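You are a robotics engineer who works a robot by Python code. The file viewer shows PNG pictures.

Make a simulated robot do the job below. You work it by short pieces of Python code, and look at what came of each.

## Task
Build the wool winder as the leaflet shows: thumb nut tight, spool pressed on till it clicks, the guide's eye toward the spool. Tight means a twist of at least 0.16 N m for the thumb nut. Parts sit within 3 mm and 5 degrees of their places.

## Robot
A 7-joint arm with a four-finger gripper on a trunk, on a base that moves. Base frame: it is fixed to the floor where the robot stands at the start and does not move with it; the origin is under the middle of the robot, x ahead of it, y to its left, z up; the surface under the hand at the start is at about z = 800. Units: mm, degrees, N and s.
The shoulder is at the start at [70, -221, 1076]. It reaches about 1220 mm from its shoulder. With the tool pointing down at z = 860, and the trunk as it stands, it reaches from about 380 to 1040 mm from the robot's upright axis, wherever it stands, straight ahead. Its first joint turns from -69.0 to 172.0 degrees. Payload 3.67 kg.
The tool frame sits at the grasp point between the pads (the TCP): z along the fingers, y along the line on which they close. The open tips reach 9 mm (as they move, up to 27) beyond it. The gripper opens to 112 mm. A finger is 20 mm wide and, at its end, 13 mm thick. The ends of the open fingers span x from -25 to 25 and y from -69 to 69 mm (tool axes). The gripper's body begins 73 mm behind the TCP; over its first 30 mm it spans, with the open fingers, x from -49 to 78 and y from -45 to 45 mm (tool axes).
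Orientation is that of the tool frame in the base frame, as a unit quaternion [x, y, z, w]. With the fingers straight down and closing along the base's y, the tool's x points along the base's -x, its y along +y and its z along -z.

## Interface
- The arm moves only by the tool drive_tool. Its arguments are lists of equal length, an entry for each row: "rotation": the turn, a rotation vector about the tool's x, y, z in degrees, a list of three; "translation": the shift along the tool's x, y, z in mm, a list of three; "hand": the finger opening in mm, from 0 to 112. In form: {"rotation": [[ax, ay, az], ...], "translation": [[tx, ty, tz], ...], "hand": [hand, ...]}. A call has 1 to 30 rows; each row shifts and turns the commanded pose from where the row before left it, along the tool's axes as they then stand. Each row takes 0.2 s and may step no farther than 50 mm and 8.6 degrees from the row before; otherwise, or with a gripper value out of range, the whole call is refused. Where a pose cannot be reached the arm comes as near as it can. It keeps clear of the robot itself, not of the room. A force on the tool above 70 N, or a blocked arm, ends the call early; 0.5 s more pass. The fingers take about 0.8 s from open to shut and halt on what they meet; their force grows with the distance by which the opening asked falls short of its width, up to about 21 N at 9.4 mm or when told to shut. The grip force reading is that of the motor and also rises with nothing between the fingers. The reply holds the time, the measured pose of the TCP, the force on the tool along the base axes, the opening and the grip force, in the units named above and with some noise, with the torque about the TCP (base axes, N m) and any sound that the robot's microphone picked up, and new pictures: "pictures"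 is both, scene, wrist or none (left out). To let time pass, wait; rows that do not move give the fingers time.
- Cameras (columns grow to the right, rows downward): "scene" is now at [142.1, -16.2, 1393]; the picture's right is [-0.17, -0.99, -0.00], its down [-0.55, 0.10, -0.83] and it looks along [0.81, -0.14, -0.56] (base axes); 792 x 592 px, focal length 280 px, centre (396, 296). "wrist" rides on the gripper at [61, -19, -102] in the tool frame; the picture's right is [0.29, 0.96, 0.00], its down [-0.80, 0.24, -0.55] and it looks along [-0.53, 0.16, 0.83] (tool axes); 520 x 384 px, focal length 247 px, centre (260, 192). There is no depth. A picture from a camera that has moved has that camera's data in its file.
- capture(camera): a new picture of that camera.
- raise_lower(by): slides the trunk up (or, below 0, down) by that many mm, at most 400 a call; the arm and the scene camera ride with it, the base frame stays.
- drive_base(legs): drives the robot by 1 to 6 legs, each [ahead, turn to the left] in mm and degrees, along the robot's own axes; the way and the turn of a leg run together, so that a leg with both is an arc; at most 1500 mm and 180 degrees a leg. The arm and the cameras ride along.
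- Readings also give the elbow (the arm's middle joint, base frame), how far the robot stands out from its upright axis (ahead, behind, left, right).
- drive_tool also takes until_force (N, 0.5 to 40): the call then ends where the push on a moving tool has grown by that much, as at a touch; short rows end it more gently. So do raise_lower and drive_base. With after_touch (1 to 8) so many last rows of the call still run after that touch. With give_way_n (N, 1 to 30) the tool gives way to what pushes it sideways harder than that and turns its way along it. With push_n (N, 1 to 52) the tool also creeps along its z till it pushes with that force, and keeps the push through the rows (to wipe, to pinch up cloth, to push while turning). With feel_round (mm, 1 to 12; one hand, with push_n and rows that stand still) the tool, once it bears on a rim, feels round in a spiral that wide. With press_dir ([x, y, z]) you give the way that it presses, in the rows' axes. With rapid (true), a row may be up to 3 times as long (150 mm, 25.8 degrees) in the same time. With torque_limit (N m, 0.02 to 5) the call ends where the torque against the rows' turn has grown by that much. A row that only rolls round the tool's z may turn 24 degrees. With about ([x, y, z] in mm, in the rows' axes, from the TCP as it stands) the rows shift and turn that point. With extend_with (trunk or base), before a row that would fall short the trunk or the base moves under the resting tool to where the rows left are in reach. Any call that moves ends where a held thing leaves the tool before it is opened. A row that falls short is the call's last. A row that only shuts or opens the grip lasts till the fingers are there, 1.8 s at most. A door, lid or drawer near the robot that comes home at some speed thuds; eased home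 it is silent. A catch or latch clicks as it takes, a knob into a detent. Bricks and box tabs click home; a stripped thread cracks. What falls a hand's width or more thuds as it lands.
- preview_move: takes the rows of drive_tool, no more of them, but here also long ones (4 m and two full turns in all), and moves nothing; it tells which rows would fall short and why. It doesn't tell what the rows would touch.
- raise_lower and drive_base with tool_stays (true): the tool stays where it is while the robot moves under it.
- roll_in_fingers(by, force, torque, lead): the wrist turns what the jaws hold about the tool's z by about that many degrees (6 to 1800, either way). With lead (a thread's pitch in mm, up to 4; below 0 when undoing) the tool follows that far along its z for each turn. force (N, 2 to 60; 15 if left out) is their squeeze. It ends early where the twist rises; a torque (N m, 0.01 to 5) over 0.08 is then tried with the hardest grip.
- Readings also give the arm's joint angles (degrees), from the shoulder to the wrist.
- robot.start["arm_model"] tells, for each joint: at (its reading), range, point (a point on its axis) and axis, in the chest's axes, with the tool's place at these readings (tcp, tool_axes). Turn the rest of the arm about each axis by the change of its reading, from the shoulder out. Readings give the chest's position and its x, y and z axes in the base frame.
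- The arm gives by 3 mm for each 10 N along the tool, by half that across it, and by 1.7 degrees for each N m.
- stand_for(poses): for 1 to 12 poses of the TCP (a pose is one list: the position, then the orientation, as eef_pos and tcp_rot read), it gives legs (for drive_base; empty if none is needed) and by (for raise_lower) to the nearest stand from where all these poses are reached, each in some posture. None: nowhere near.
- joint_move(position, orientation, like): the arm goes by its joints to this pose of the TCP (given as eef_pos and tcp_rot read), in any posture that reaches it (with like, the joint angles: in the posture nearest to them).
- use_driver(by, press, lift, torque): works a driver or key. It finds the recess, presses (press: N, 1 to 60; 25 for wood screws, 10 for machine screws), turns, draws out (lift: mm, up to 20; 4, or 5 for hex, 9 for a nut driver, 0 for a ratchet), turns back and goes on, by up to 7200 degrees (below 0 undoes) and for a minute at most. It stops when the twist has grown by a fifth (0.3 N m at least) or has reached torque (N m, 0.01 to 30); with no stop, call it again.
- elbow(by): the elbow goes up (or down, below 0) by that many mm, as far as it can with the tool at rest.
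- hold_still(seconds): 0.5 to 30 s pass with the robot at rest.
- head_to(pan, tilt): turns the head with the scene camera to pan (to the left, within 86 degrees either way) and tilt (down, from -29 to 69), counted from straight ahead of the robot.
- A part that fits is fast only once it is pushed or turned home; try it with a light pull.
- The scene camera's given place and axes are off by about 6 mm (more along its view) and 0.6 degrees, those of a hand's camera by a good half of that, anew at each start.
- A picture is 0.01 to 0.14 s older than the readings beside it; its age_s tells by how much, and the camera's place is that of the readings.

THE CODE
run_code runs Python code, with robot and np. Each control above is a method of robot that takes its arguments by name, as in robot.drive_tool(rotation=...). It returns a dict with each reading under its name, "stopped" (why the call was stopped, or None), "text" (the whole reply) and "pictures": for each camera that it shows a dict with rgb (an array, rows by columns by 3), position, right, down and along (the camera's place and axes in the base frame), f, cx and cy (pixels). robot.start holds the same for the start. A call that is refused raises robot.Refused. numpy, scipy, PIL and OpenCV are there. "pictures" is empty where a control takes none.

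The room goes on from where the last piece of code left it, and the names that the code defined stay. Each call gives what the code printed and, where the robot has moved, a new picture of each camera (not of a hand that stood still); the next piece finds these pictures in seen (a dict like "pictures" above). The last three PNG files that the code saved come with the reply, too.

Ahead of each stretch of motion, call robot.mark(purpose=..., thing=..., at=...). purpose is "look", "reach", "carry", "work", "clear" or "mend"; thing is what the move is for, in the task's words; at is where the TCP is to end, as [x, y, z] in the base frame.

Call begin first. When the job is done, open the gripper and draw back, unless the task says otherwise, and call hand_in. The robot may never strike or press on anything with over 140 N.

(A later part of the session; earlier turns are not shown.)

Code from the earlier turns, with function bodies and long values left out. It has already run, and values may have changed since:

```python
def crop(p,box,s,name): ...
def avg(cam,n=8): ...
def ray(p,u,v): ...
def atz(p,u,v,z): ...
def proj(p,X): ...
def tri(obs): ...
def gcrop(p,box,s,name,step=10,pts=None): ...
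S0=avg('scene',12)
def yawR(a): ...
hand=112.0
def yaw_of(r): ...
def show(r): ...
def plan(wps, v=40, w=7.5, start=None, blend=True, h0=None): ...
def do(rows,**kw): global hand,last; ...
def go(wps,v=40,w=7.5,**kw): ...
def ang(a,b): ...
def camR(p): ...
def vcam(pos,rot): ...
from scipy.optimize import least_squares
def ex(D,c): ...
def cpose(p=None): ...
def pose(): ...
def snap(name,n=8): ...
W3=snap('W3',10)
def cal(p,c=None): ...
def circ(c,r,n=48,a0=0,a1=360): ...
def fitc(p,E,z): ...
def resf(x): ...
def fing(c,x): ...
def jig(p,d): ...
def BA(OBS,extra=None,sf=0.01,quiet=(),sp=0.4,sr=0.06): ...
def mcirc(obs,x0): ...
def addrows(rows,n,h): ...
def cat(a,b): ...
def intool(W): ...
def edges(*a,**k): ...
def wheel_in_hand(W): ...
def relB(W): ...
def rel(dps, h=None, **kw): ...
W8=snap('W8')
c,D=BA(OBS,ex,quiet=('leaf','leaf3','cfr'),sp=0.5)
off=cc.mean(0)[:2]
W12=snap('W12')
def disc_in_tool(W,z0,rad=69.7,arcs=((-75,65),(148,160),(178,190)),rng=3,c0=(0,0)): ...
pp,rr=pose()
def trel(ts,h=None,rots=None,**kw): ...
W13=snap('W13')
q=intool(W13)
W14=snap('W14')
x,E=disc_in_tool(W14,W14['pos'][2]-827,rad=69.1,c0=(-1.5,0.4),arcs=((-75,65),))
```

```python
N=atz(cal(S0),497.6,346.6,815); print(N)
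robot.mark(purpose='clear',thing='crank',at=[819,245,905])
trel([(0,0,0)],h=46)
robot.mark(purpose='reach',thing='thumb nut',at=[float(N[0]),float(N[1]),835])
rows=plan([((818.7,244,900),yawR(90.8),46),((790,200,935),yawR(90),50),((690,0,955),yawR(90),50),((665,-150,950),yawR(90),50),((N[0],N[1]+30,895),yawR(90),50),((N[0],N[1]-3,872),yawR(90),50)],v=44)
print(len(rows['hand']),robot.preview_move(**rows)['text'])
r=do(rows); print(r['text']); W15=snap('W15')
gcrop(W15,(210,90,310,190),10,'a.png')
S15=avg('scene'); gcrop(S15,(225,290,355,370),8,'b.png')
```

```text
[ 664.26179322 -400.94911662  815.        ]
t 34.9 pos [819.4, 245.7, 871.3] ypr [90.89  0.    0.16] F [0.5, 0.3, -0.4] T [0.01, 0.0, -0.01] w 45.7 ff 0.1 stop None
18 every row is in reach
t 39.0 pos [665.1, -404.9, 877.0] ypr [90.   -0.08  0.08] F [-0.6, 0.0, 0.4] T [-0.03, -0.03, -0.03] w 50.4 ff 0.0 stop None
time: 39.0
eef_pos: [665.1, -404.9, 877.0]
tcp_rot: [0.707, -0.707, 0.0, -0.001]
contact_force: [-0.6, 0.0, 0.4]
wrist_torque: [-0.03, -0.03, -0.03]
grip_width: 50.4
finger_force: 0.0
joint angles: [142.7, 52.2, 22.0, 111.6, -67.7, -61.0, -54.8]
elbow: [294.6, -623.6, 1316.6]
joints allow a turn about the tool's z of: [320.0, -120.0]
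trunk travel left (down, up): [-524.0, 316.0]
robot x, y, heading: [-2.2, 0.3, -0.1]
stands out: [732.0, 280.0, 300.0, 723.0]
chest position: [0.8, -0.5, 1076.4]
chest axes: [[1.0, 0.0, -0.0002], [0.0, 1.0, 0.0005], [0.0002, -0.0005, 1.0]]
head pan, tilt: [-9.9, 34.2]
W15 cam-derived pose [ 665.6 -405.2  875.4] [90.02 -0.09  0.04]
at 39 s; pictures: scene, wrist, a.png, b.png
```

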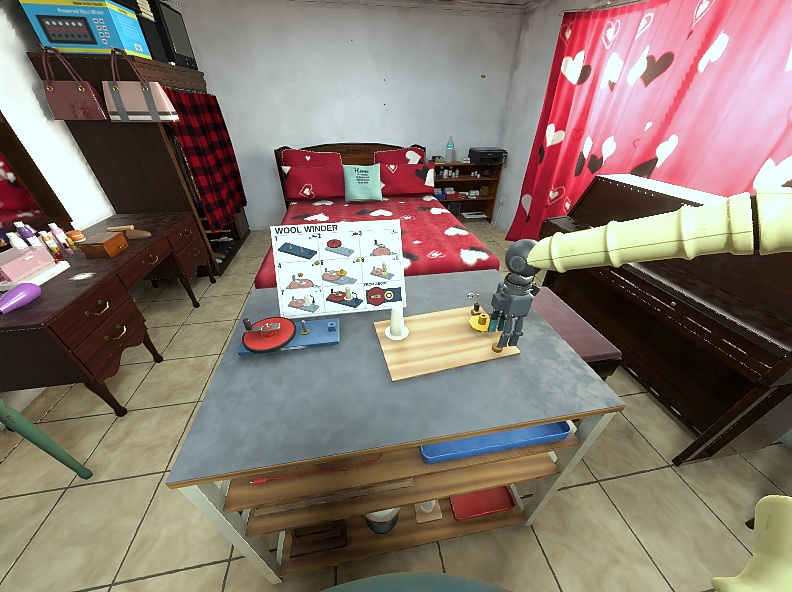

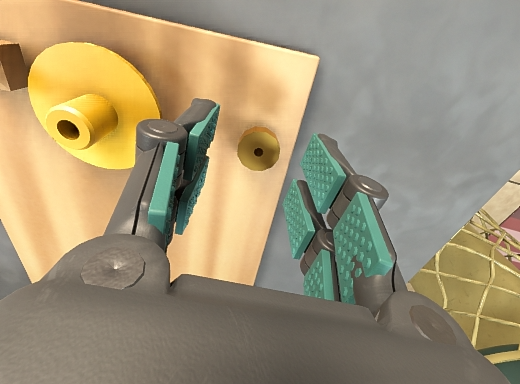

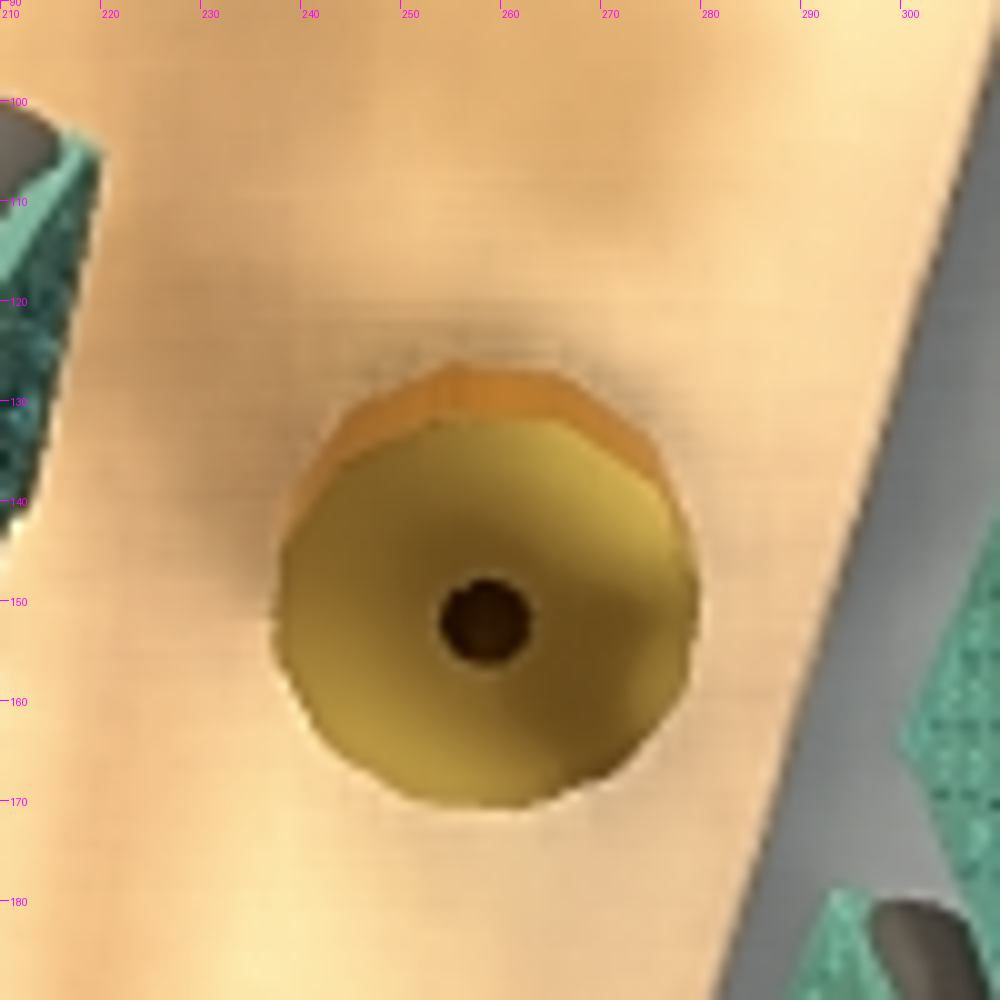

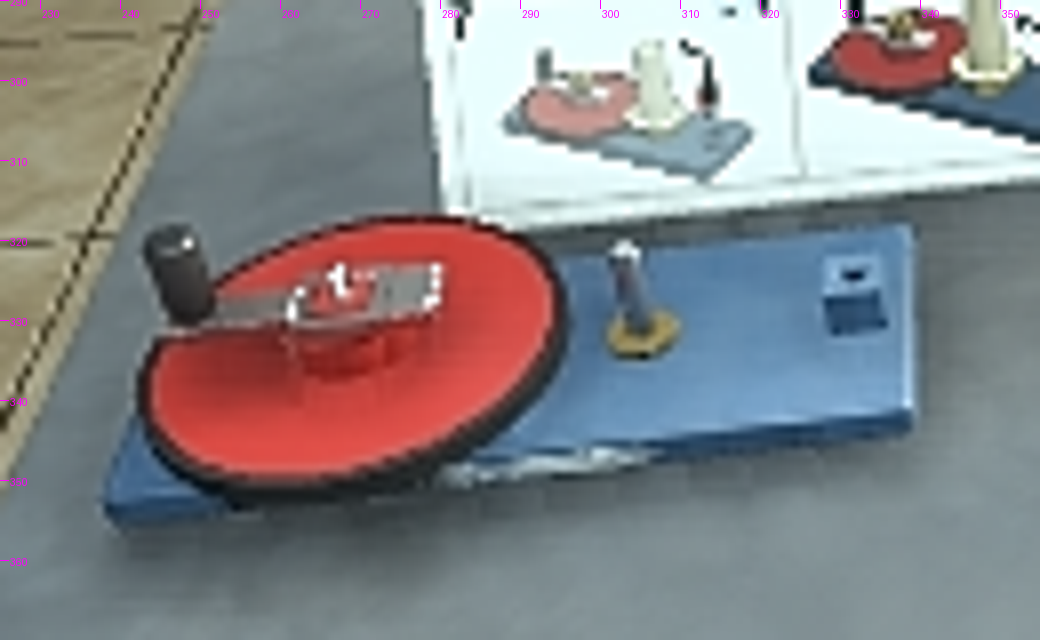

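```python
p=cal(W15)
Vt=[(254.5,131.8),(266,132.8),(275.2,138.7),(279.8,148.5),(278.7,158.6),(272,167),(262,171),(251,170),(242.3,164.2),(237.4,155.5),(238.2,145),(244.5,136.3)]
print([atz(p,*uv,804).round(1) for uv in[(255,126),(266,127),(274.6,133)]])
for z in(814,816,818):
    X=np.array([atz(p,*uv,z) for uv in Vt]); c0=X.mean(0); print(z,X[:3].round(1).tolist(),c0.round(1),atz(p,258.5,152.2,z).round(1),np.linalg.norm(X-c0,axis=1).mean(),np.round([ang(c0,x)%30 for x in X]))
print(tri([(p,258.5,152.2),(cal(S0),497.6,346.6)]))
print(tri([(p,68.5,129.5),(cal(W3),18.8,87.5)]))
gcrop(W15,(0,25,170,180),6,'a.png')
```

```text
[array([ 667.6, -409.4,  804. ]), array([ 659.9, -411. ,  804. ]), array([ 652.6, -408.6,  804. ])]
814 [[667.6, -408.8, 814.0], [659.9, -410.3, 814.0], [652.6, -408.2, 814.0]] [ 660.8 -395.3  814. ] [ 660.7 -395.2  814. ] 15.307473041653749 [27. 27. 28. 27. 28. 27. 26. 26. 26. 27. 26. 26.]
816 [[667.8, -409.5, 816.0], [660.2, -411.0, 816.0], [653.0, -408.9, 816.0]] [ 661.  -396.1  816. ] [ 661.  -396.1  816. ] 15.118666435059131 [27. 27. 28. 27. 28. 27. 26. 26. 26. 27. 26. 26.]
818 [[668.0, -410.2, 818.0], [660.5, -411.7, 818.0], [653.3, -409.6, 818.0]] [ 661.3 -397.   818. ] [ 661.2 -396.9  818. ] 14.929859828464489 [27. 27. 28. 27. 28. 27. 26. 26. 26. 27. 26. 26.]
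(array([ 661.00656072, -397.84443288,  819.16016421]), [array([ 0.7, -0.4]), array([-0.2, -0.1])])
(array([ 763.35332262, -395.13633149,  851.20396636]), [array([0.3, 0. ]), array([-0.1,  0.2])])
at 39 s; pictures: a.png
```

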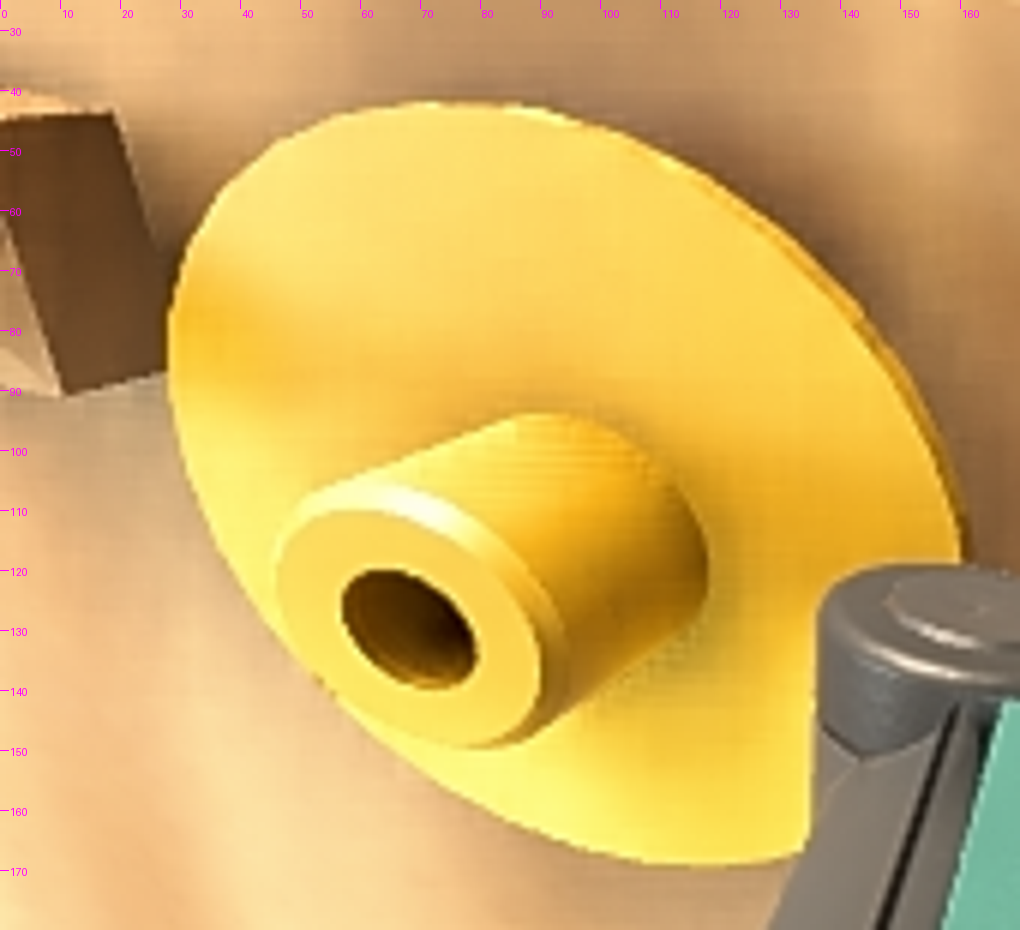

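```python
rows=addrows(plan([((661,-396.3,852),yawR(87),46),((661,-396,837),yawR(87),44)],v=14),1,15)
r=do(rows); W16=snap('W16')
def nut_in_hand(W,z=21,c0=(0,0.4),rng=5):
    q=intool(W); E=edges(q,[*c0,z],3.3,n=36,rng=rng); a=fitc(q,E,z); print('nut hole',a); return a[0],E
a,E=nut_in_hand(W16,W16['pos'][2]-816)
gcrop(W16,(205,110,305,210),10,'a.png',pts=E)
```

```text
t 41.0 pos [661.4, -396.1, 835.7] ypr [86.92  0.08 -0.08] F [0.3, 0.2, -0.6] T [-0.01, -0.07, 0.0] w 25.8 ff 20.1 stop None
W16 cam-derived pose [ 660.7 -395.8  834.4] [86.93  0.01  0.04]
nut hole (array([-2.41,  0.47,  3.24]), np.float64(0.06), 36)
at 41 s; pictures: scene, wrist, a.png
```

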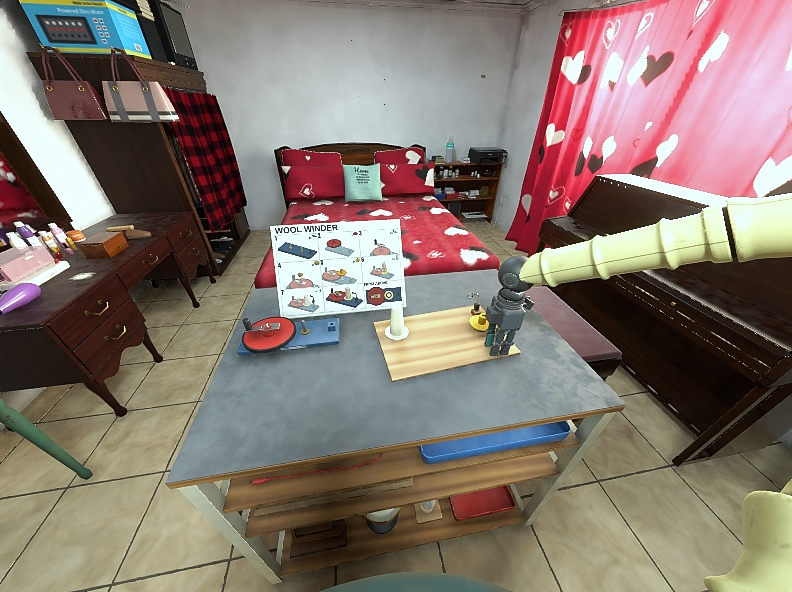

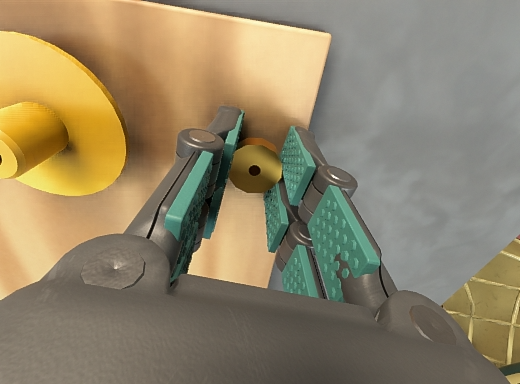

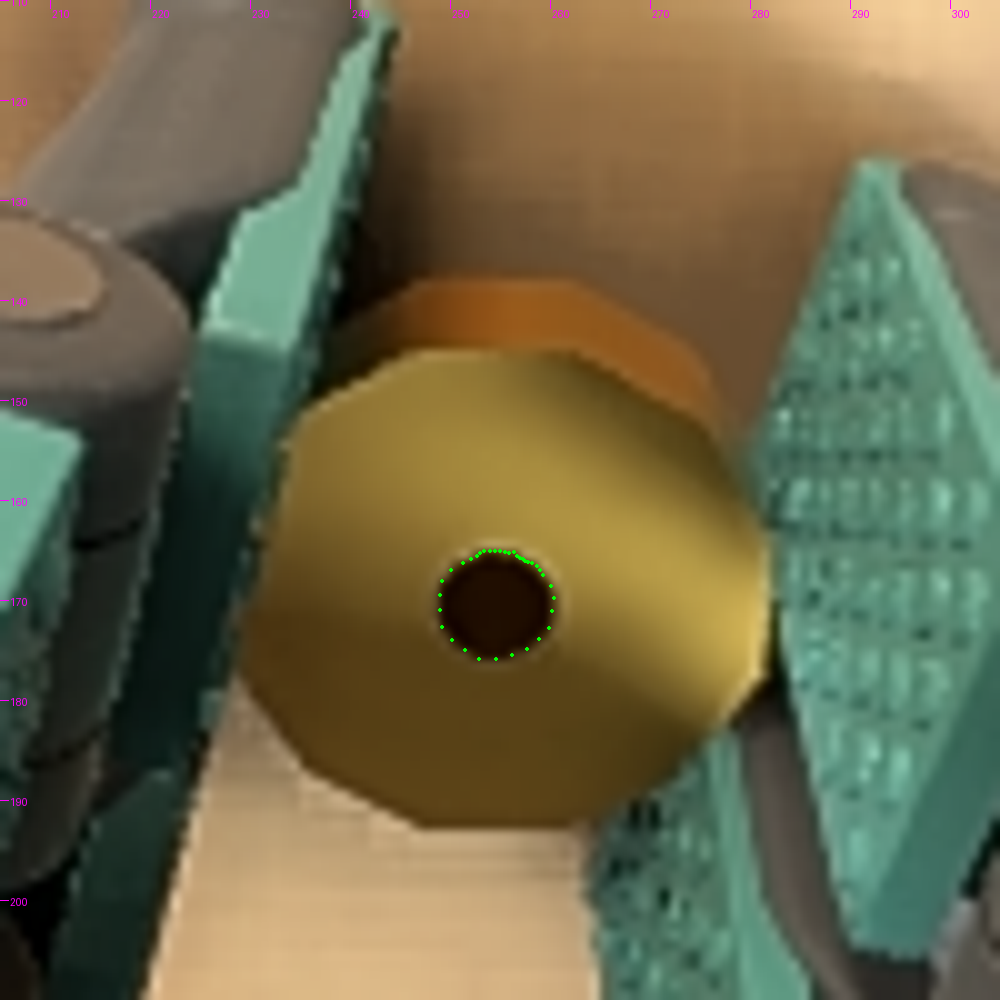

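```python
q=intool(W16)
Vn=[(246.5,144.8),(262,145),(274.5,152),(282.3,164),(281.3,177.3),(261,193),(246.8,192.8),(235.3,186.6),(235,151)]
for z in (15,16,17,18.4): print(z,fitc(q,Vn,z),atz(q,254.6,170.4,z).round(2),atz(q,262,145,z).round(2),atz(q,246.5,144.8,z).round(2))
for z in (27,28,29,30.4): print(z,atz(q,261.8,137.6,z).round(2),atz(q,247.5,137.6,z).round(2))
print(robot.roll_in_fingers.__doc__)
```

```text
15 (array([-0.51,  0.06, 14.91]), np.float64(0.05), 9) [-0.52 -0.01 15.  ] [14.35 -0.46 15.  ] [12.23 -7.9  15.  ]
16 (array([-1.04,  0.19, 15.04]), np.float64(0.05), 9) [-1.04  0.13 16.  ] [13.96 -0.33 16.  ] [11.81 -7.83 16.  ]
17 (array([-1.56,  0.33, 15.17]), np.float64(0.05), 9) [-1.57  0.26 17.  ] [13.56 -0.2  17.  ] [11.4  -7.76 17.  ]
18.4 (array([-2.3 ,  0.52, 15.35]), np.float64(0.05), 9) [-2.3   0.45 18.4 ] [13.   -0.01 18.4 ] [10.82 -7.67 18.4 ]
27 [13.64 -0.23 27.  ] [11.41 -7.64 27.  ]
28 [13.27 -0.11 28.  ] [11.02 -7.58 28.  ]
29 [12.91  0.02 29.  ] [10.64 -7.51 29.  ]
30.4 [12.39  0.19 30.4 ] [10.1  -7.42 30.4 ]
None
at 41 s; pictures: none, as the robot has not moved
```

```python
noff=np.array([-0.9,0.15]); A=np.array([819.2,246.2]); tg=A-yawR(135).apply([*noff,0])[:2]
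robot.mark(purpose='carry',thing='thumb nut',at=[*map(float,tg),888])
rows=plan([((661,-394,860),yawR(87),15),((660,-290,925),yawR(92),15),((665,-150,950),yawR(100),15),((700,0,955),yawR(112),15),((800,205,930),yawR(132),15),((tg[0],tg[1]-3,908),yawR(135),15),((*tg,896),yawR(135),15)],v=42)
print(len(rows['hand']),robot.preview_move(**rows)['text'])
r=do(rows); print(r['text']); W17=snap('W17')
a,_=nut_in_hand(W17,15.7,c0=noff)
x,E=disc_in_tool(W17,W17['pos'][2]-827.3,rad=69.1,c0=noff,arcs=((-75,65),(150,180)),rng=4)
gcrop(W17,(140,0,380,240),4,'a.png',pts=E)
```

```text
19 every row is in reach
t 45.3 pos [818.0, 246.7, 895.8] ypr [134.82  -0.11  -0.04] F [0.4, 0.4, -1.3] T [-0.06, 0.01, 0.0] w 25.8 ff 20.5 stop None
time: 45.3
eef_pos: [818.0, 246.7, 895.8]
tcp_rot: [0.923, -0.384, 0.001, 0.0]
contact_force: [0.4, 0.4, -1.3]
wrist_torque: [-0.06, 0.01, 0.0]
grip_width: 25.8
finger_force: 20.5
joint angles: [112.5, -6.9, 57.0, 64.6, -52.6, -71.0, -76.5]
elbow: [548.5, -128.8, 1254.7]
joints allow a turn about the tool's z of: [160.0, -100.0]
trunk travel left (down, up): [-524.0, 316.0]
robot x, y, heading: [-2.2, 0.3, -0.1]
stands out: [899.0, 280.0, 311.0, 300.0]
chest position: [0.0, -1.7, 1075.6]
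chest axes: [[1.0, -0.0001, -0.0002], [0.0001, 1.0, 0.0002], [0.0002, -0.0002, 1.0]]
head pan, tilt: [-9.9, 34.2]
W17 cam-derived pose [816.7 247.1 894. ] [134.84  -0.13  -0.04]
nut hole (array([-0.97,  0.1 ,  3.2 ]), np.float64(0.09), 36)
disc in tool [ 0.81  0.96 67.18] 0.06 55
at 45 s; pictures: scene, wrist, a.png
```

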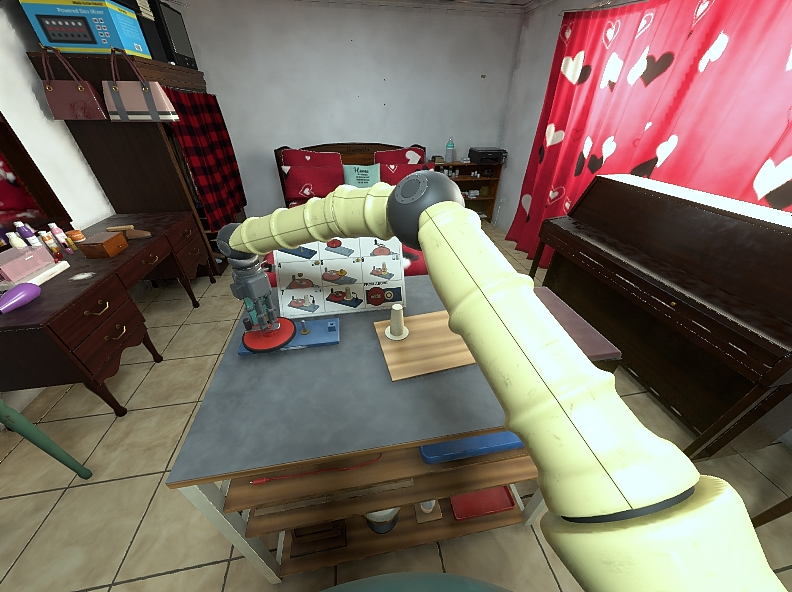

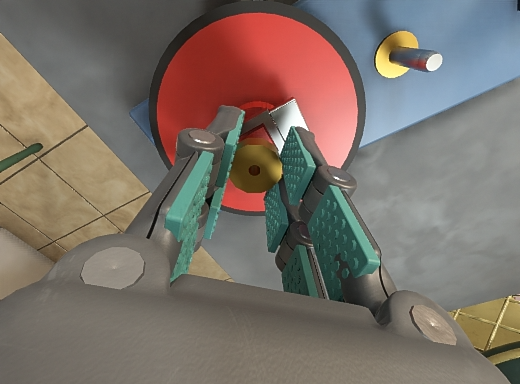

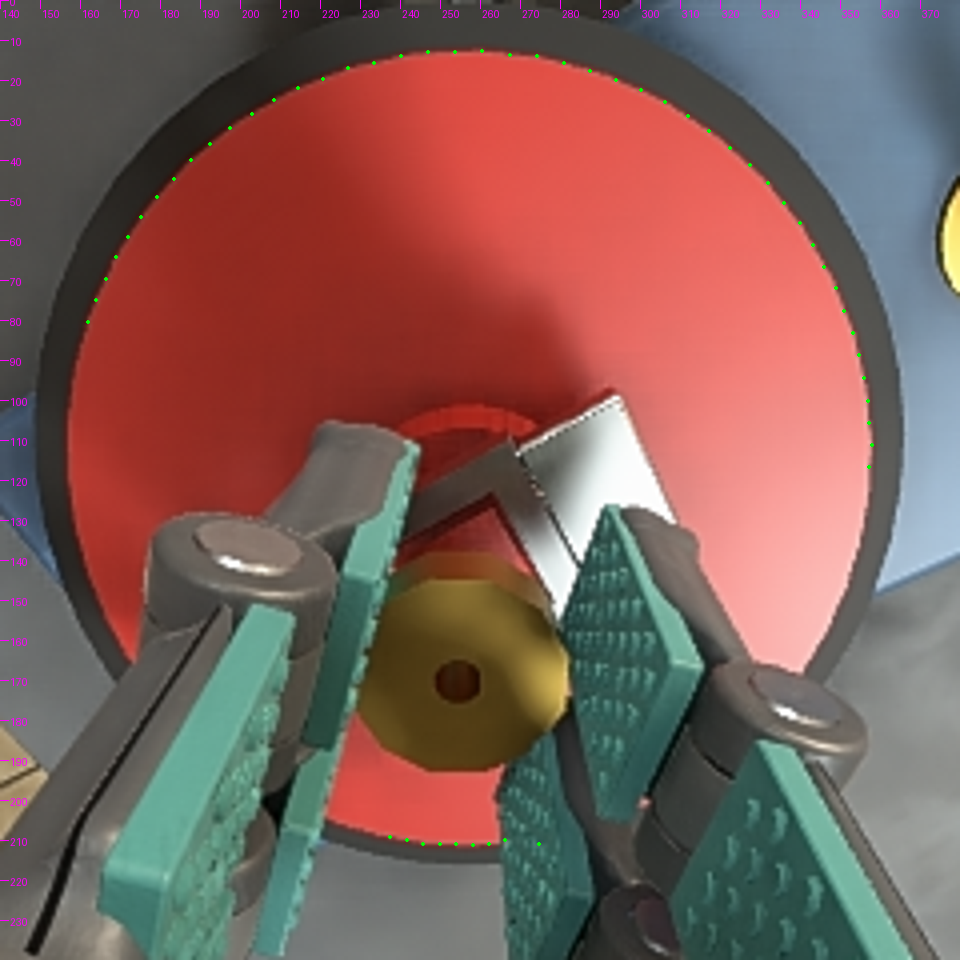

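```python
pw=atz(intool(W14),255.8,175,43.8-33.3)[:2]-[-0.92,0.51]; print('pin - wheel centre (tool, W14)',pw)
pw=W17['rot'].inv().apply(W14['rot'].apply([*pw,0]))[:2]; d=x[:2]+0.5*pw-a[:2]; print(d)
r=trel([(d[0],d[1],1.5)]+[(0,0,1.2)]*8,until_force=4)
W18=snap('W18'); a,_=nut_in_hand(W18,15.7,c0=noff)
x,E=disc_in_tool(W18,W18['pos'][2]-827.3,rad=69.1,c0=noff,arcs=((-75,65),(150,180)),rng=4)
```

```text
pin - wheel centre (tool, W14) [0.35730507 0.20671826]
[1.84068802 1.0581115 ]
t 47.7 pos [819.0, 245.1, 886.5] ypr [134.82  -0.11  -0.04] F [-1.0, 0.4, -2.9] T [0.0, 0.02, 0.04] w 25.8 ff 20.7 stop stopped in row 9: the force on the tool changed by as much as was asked; the commanded pose now lies on the row's line, as far along as the tool got
W18 cam-derived pose [819.6 245.  884.6] [134.73  -0.15  -0.02]
nut hole (array([-1.05,  0.21,  3.18]), np.float64(0.06), 36)
disc in tool [-1.55 -0.17 57.29] 0.06 56
at 48 s; pictures: scene, wrist
```

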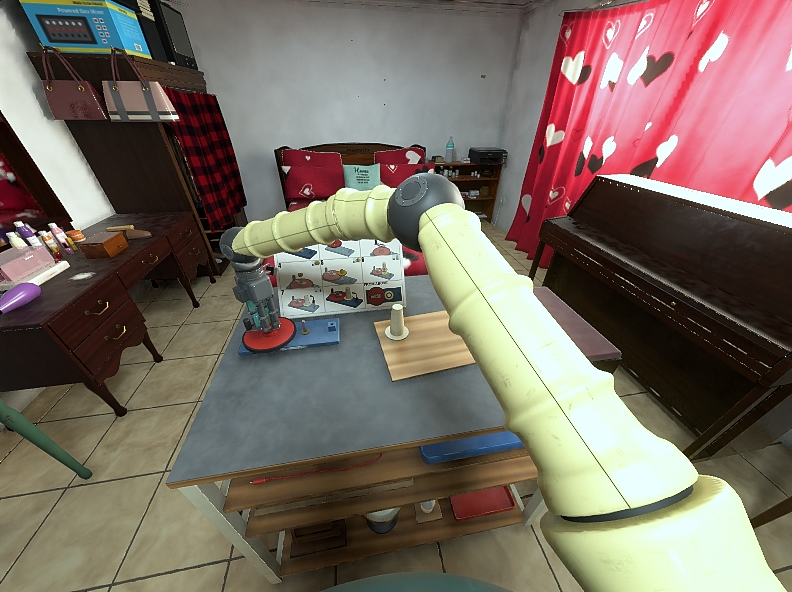

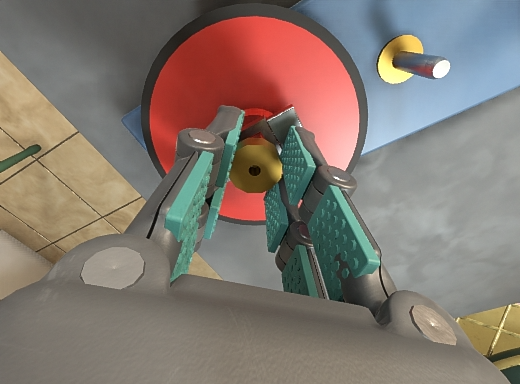

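```python
robot.mark(purpose='work',thing='thumb nut',at=[819.5,245.5,877])
r=robot.roll_in_fingers(by=360,force=15,torque=0.23,lead=1.0); last=r; print(r['text'])
W19=snap('W19')
x,E=disc_in_tool(W19,W19['pos'][2]-827.3,rad=69.1,c0=noff,arcs=((-75,65),),rng=4)
gcrop(W19,(205,100,305,210),9,'a.png')
S19=avg('scene'); gcrop(S19,(225,290,355,370),8,'b.png')
```

```text
time: 66.5
eef_pos: [819.2, 247.2, 884.4]
tcp_rot: [0.927, -0.375, 0.002, 0.004]
contact_force: [0.3, 0.0, 0.3]
mean force: [0.14, -0.01, -0.8]
wrist_torque: [-0.03, -0.01, -0.01]
grip_width: 38.7
finger_force: 0.2
joint angles: [113.1, -8.0, 54.1, 64.6, -50.1, -69.3, -78.5]
elbow: [547.8, -119.8, 1257.6]
trunk travel left (down, up): [-524.0, 316.0]
robot x, y, heading: [-2.2, 0.3, -0.1]
stands out: [899.0, 280.0, 313.0, 300.0]
chest position: [-0.5, -0.7, 1076.7]
chest axes: [[1.0, 0.0, 0.0002], [0.0, 1.0, -0.0003], [-0.0002, 0.0003, 1.0]]
head pan, tilt: [-9.9, 34.2]
fingers rolled: 360.0
strokes: 4
W19 cam-derived pose [817.5 245.5 884.1] [135.82  -0.03  -0.48]
disc in tool [-0.15 -0.14 56.42] 0.05 46
at 67 s; pictures: scene, wrist, a.png, b.png
```

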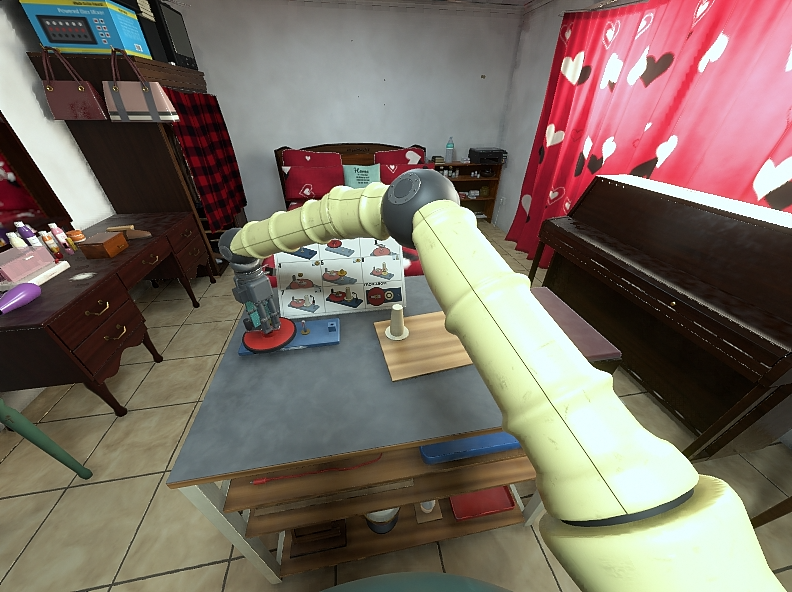

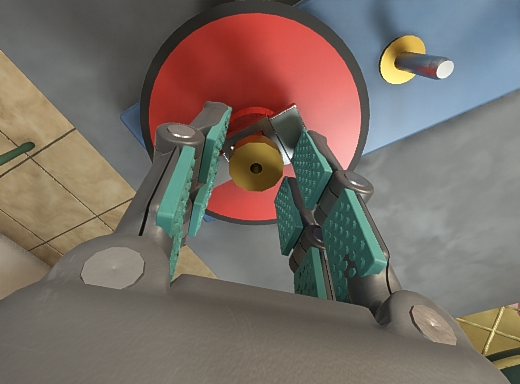

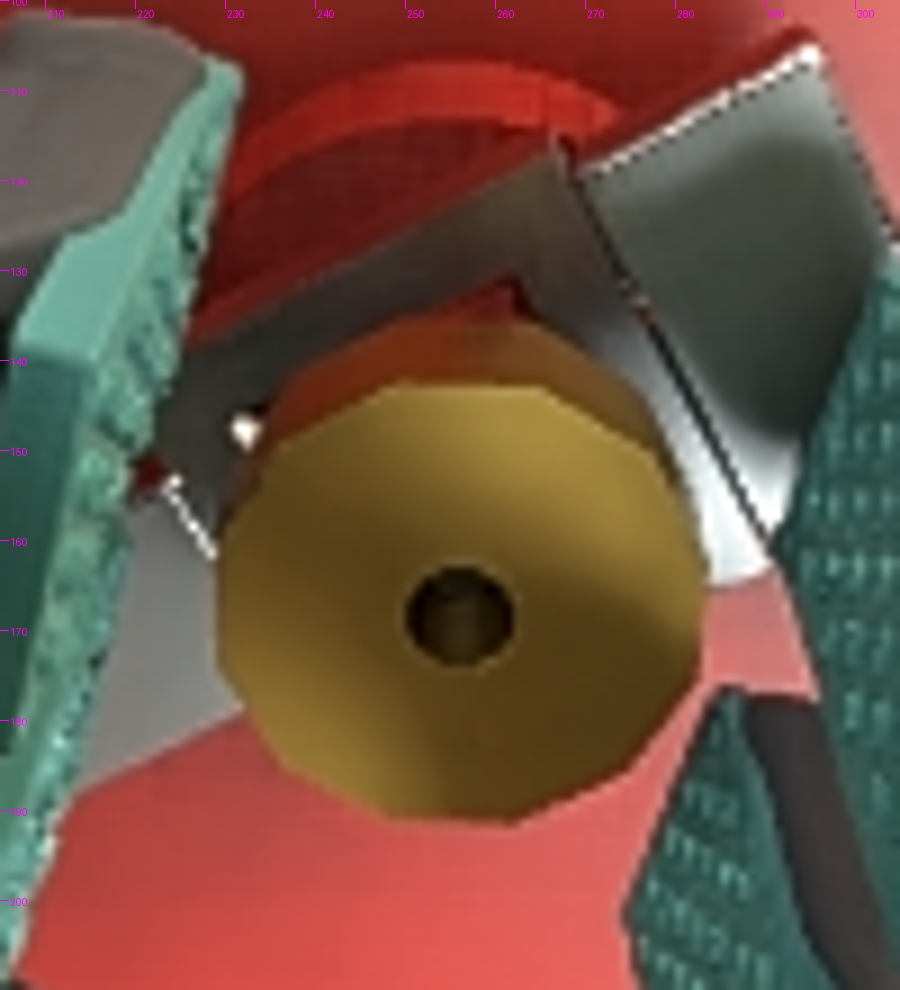

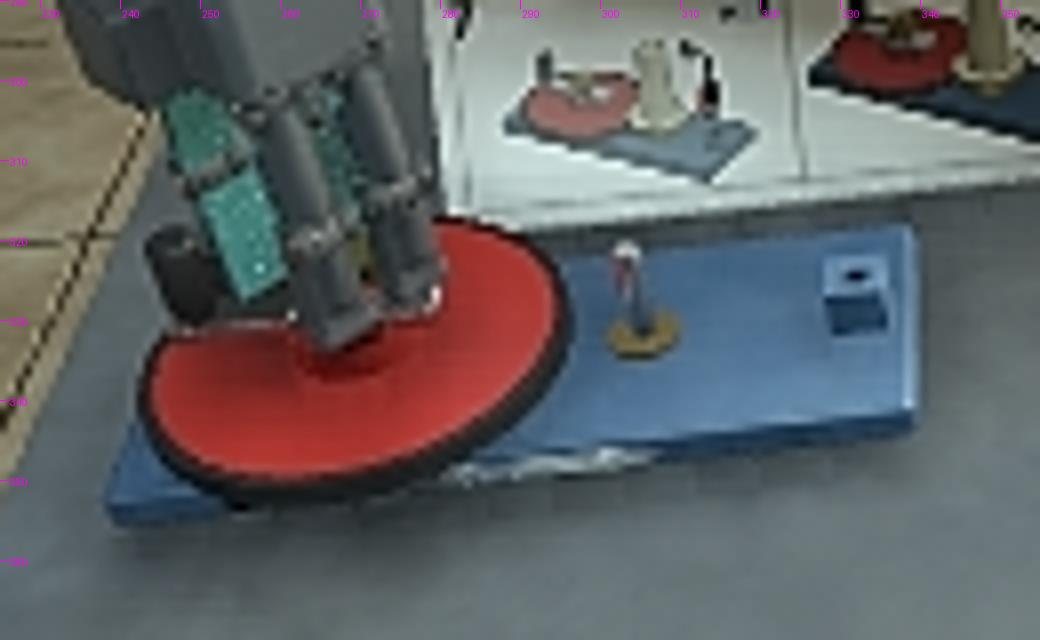

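```python
def nut_h(W,z0=15.7):
    x,E=disc_in_tool(W,W['pos'][2]-827.3,rad=69.1,c0=(-0.5,0),arcs=((-75,65),(152,180)),rng=4)
    q=intool(W); up=W['rot'].inv().apply([0,0,1.]); c=x+up*(x[2]-z0)
    E=edges(q,c,3.3,n=36,rng=3); f=fitc(q,E,z0)[0]; uv=proj(q,[*f[:2],z0])
    s=least_squares(lambda t:proj(q,x+up*t[0])-uv,[40]); 
    E2=edges(q,[*f[:2],z0],14.7,n=120,rng=2.5); f2=fitc(q,E2,z0)
    print('nut top over disc',s.x.round(2),s.fun.round(1),'hole',f,'outer',f2); return x,s.x[0]
nut_h(W18); nut_h(W19)
Vn=[(249,142.2),(265,142.6),(277.7,150),(283.6,162),(282.6,175.3),(274.7,186),(262,191.7),(248,190.7),(236,184.6),(229,173.5),(229,160),(236.5,148.5)]
for z in(15.7,16.7): print(z,fitc(intool(W19),Vn,z))
relB(W17);relB(W18);relB(W19);
```

```text
disc in tool [-1.56 -0.17 57.2 ] 0.05 55
nut top over disc [40.96] [-1. -0.] hole [-1.06  0.21  3.18] outer (array([-0.97,  0.3 , 14.64]), np.float64(0.16), 103)
disc in tool [-0.23 -0.17 55.98] 0.06 55
nut top over disc [39.88] [-1.1 -0. ] hole [0.38 0.58 3.21] outer (array([ 0.47,  0.62, 14.67]), np.float64(0.16), 114)
15.7 (array([ 0.6 ,  0.59, 15.07]), np.float64(0.07), 12)
16.7 (array([ 0.09,  0.73, 15.2 ]), np.float64(0.07), 12)
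pin B seen (array([817.18, 145.88,   3.8 ]), np.float64(0.06), 25) diff [-2.03636373  0.05794067]
pin B seen (array([818.93, 146.03,   3.8 ]), np.float64(0.05), 36) diff [-0.28636373  0.20794067]
pin B seen (array([817.51, 144.65,   3.8 ]), np.float64(0.06), 36) diff [-1.70636373 -1.17205933]
at 67 s; pictures: none, as the robot has not moved
```

```python
r=robot.roll_in_fingers(by=1800,force=15,torque=0.23,lead=1.0); last=r; print(r['text'])
W20=snap('W20'); nut_h(W20)
gcrop(W20,(205,100,305,210),9,'a.png')
S20=avg('scene'); gcrop(S20,(225,290,355,370),8,'b.png')
```

```text
time: 122.3
eef_pos: [819.4, 244.5, 880.1]
tcp_rot: [0.981, 0.193, -0.001, 0.004]
contact_force: [-0.6, 0.5, 0.1]
mean force: [-0.11, 0.45, 0.3]
wrist_torque: [0.02, 0.03, -0.01]
grip_width: 39.9
finger_force: 0.0
joint angles: [111.4, -7.0, 56.6, 64.6, -53.5, -70.5, -143.6]
elbow: [553.6, -129.9, 1243.2]
trunk travel left (down, up): [-525.0, 315.0]
robot x, y, heading: [-2.2, 0.3, -0.1]
stands out: [894.0, 280.0, 311.0, 300.0]
chest position: [0.5, -0.1, 1077.7]
chest axes: [[1.0, -0.0001, -0.0002], [0.0001, 1.0, 0.0001], [0.0002, -0.0001, 1.0]]
head pan, tilt: [-9.9, 34.2]
fingers rolled: 1072.0
strokes: 10
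stopped: the twist at the wrist rose to the torque asked for
W20 cam-derived pose [819.4 246.3 878.6] [-157.82   -0.01   -0.49]
disc in tool [-0.78 -0.74 51.73] 0.06 55
nut top over disc [38.45] [-0.6 -0. ] hole [-2.11  0.21  2.92] outer (array([-1.87,  0.01, 15.02]), np.float64(0.12), 113)
at 122 s; pictures: scene, wrist, a.png, b.png
```

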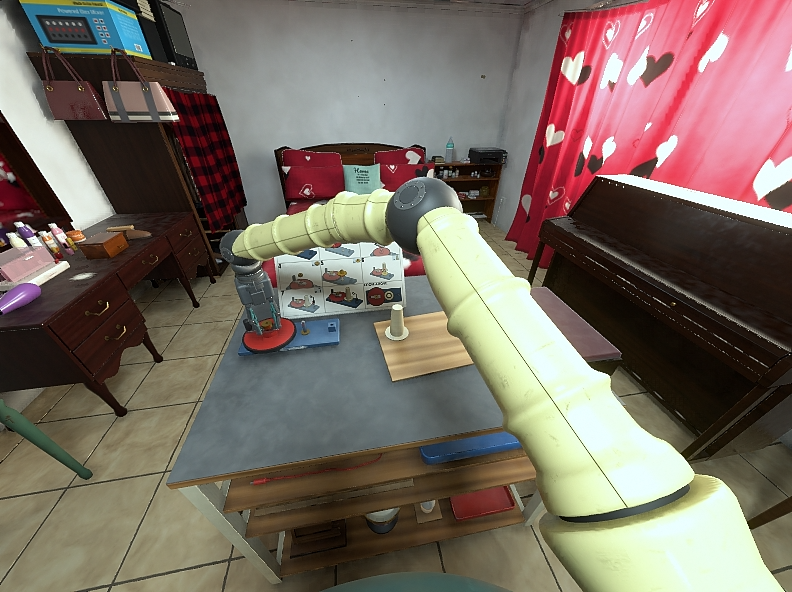

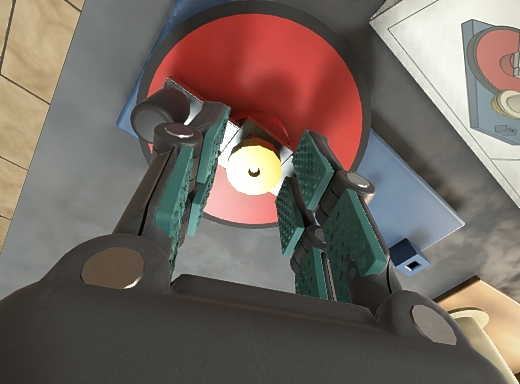

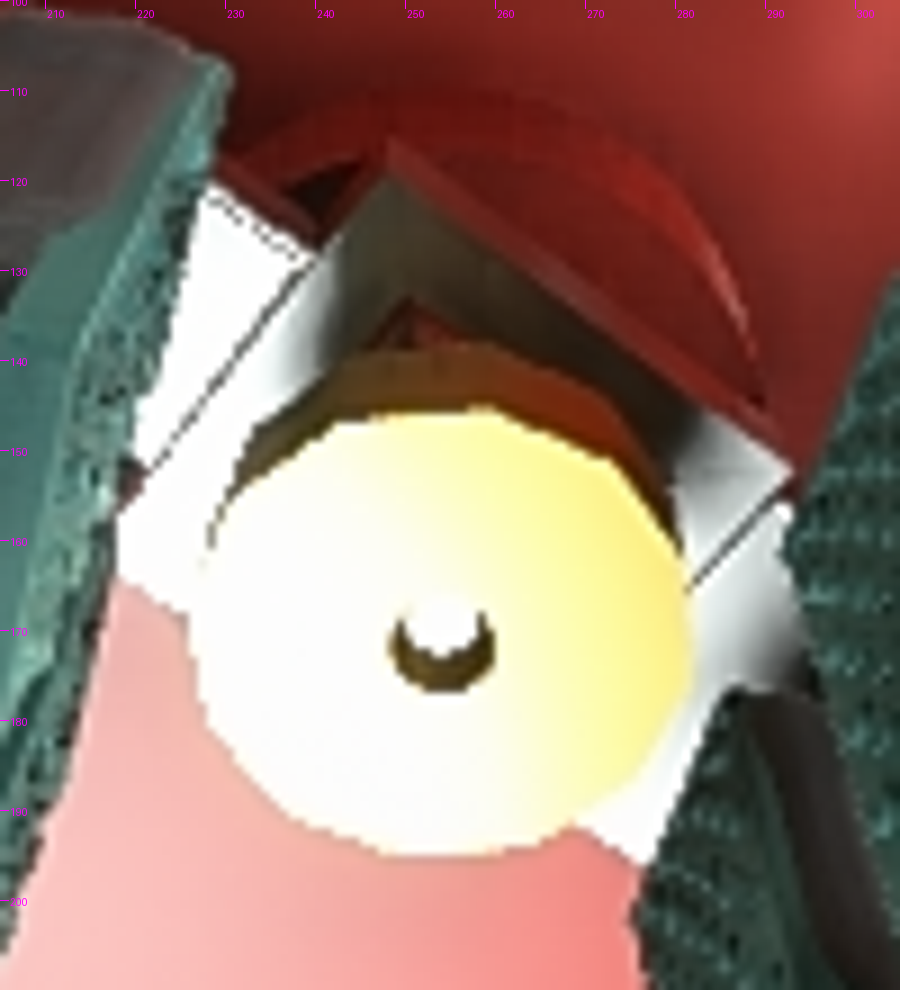

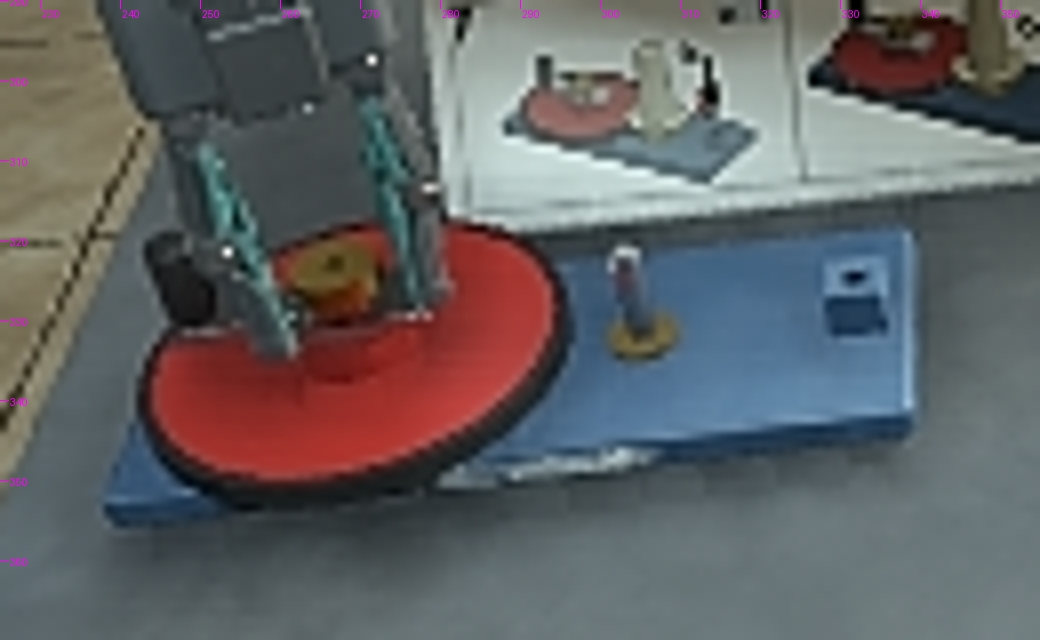

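```python
q=intool(W20); x,E=disc_in_tool(W20,51.7,rad=69.1,c0=(-0.5,0),arcs=((-35,65),(152,180)),rng=4); up=W20['rot'].inv().apply([0,0,1.])
Vt=[(242.5,146.8),(258.8,145.2),(273,151.3),(281,163),(281.7,176.3),(275,187.5),(262.5,194.2),(248,194.8),(235,189.5),(227.3,179)]
Vb=[(244,138.7),(258.5,137.5),(271.5,143.5),(233,147)]
def hfit(q,x,up,V,r): 
    s=least_squares(lambda t:[np.linalg.norm((atz(q,u,v,(x+up*t[0])[2])-(x+up*t[0]))[:2])-r for u,v in V],[30]); return s.x.round(2),s.fun.round(2)
print('top',hfit(q,x,up,Vt,15),'top near',hfit(q,x,up,Vt[:3],15),'bottom',hfit(q,x,up,Vb[:3],15))
print('crank top corners',hfit(q,x,up,[(248.3,119),(293.3,152.3)],22.63),'crank bottom',hfit(q,x,up,[(248.3,115)],22.63))
print([fitc(q,Vt,z) for z in (13,14,15)])
q9=intool(W19); x9=np.array([-0.23,-0.17,55.98]); up9=W19['rot'].inv().apply([0,0,1.])
print('W19 top',hfit(q9,x9,up9,Vn,15)[0],hfit(q9,x9,up9,Vn[:3],15)[0],'bottom',hfit(q9,x9,up9,[(250,135),(264,135.5),(275.5,142.3)],15),'crank',hfit(q9,x9,up9,[(266.5,116.5)],22.63))
gcrop(W20,(110,60,330,230),5,'a.png')
gcrop(W20,(370,0,520,200),5,'b.png')
gcrop(S20,(240,308,290,342),20,'c.png',step=5)
```

```text
disc in tool [-0.78 -0.69 51.8 ] 0.05 42
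top (array([37.93]), array([ 0.14,  0.24,  0.31,  0.1 ,  0.18,  0.19,  0.01,  0.02,  0.25, -0.1 ])) top near (array([37.33]), array([-0.09, -0.01,  0.13])) bottom (array([27.21]), array([ 0.02,  0.03, -0.07]))
crank top corners (array([20.56]), array([0.12, 0.41])) crank bottom (array([12.82]), array([-0.]))
[(array([-0.32, -0.43, 14.99]), np.float64(0.05), 10), (array([-0.85, -0.29, 15.13]), np.float64(0.05), 10), (array([-1.39, -0.16, 15.26]), np.float64(0.05), 10)]
W19 top [39.67] [38.48] bottom (array([28.66]), array([-0.24,  0.06,  0.3 ])) crank (array([19.1]), array([-0.]))
at 122 s; pictures: a.png, b.png, c.png
```

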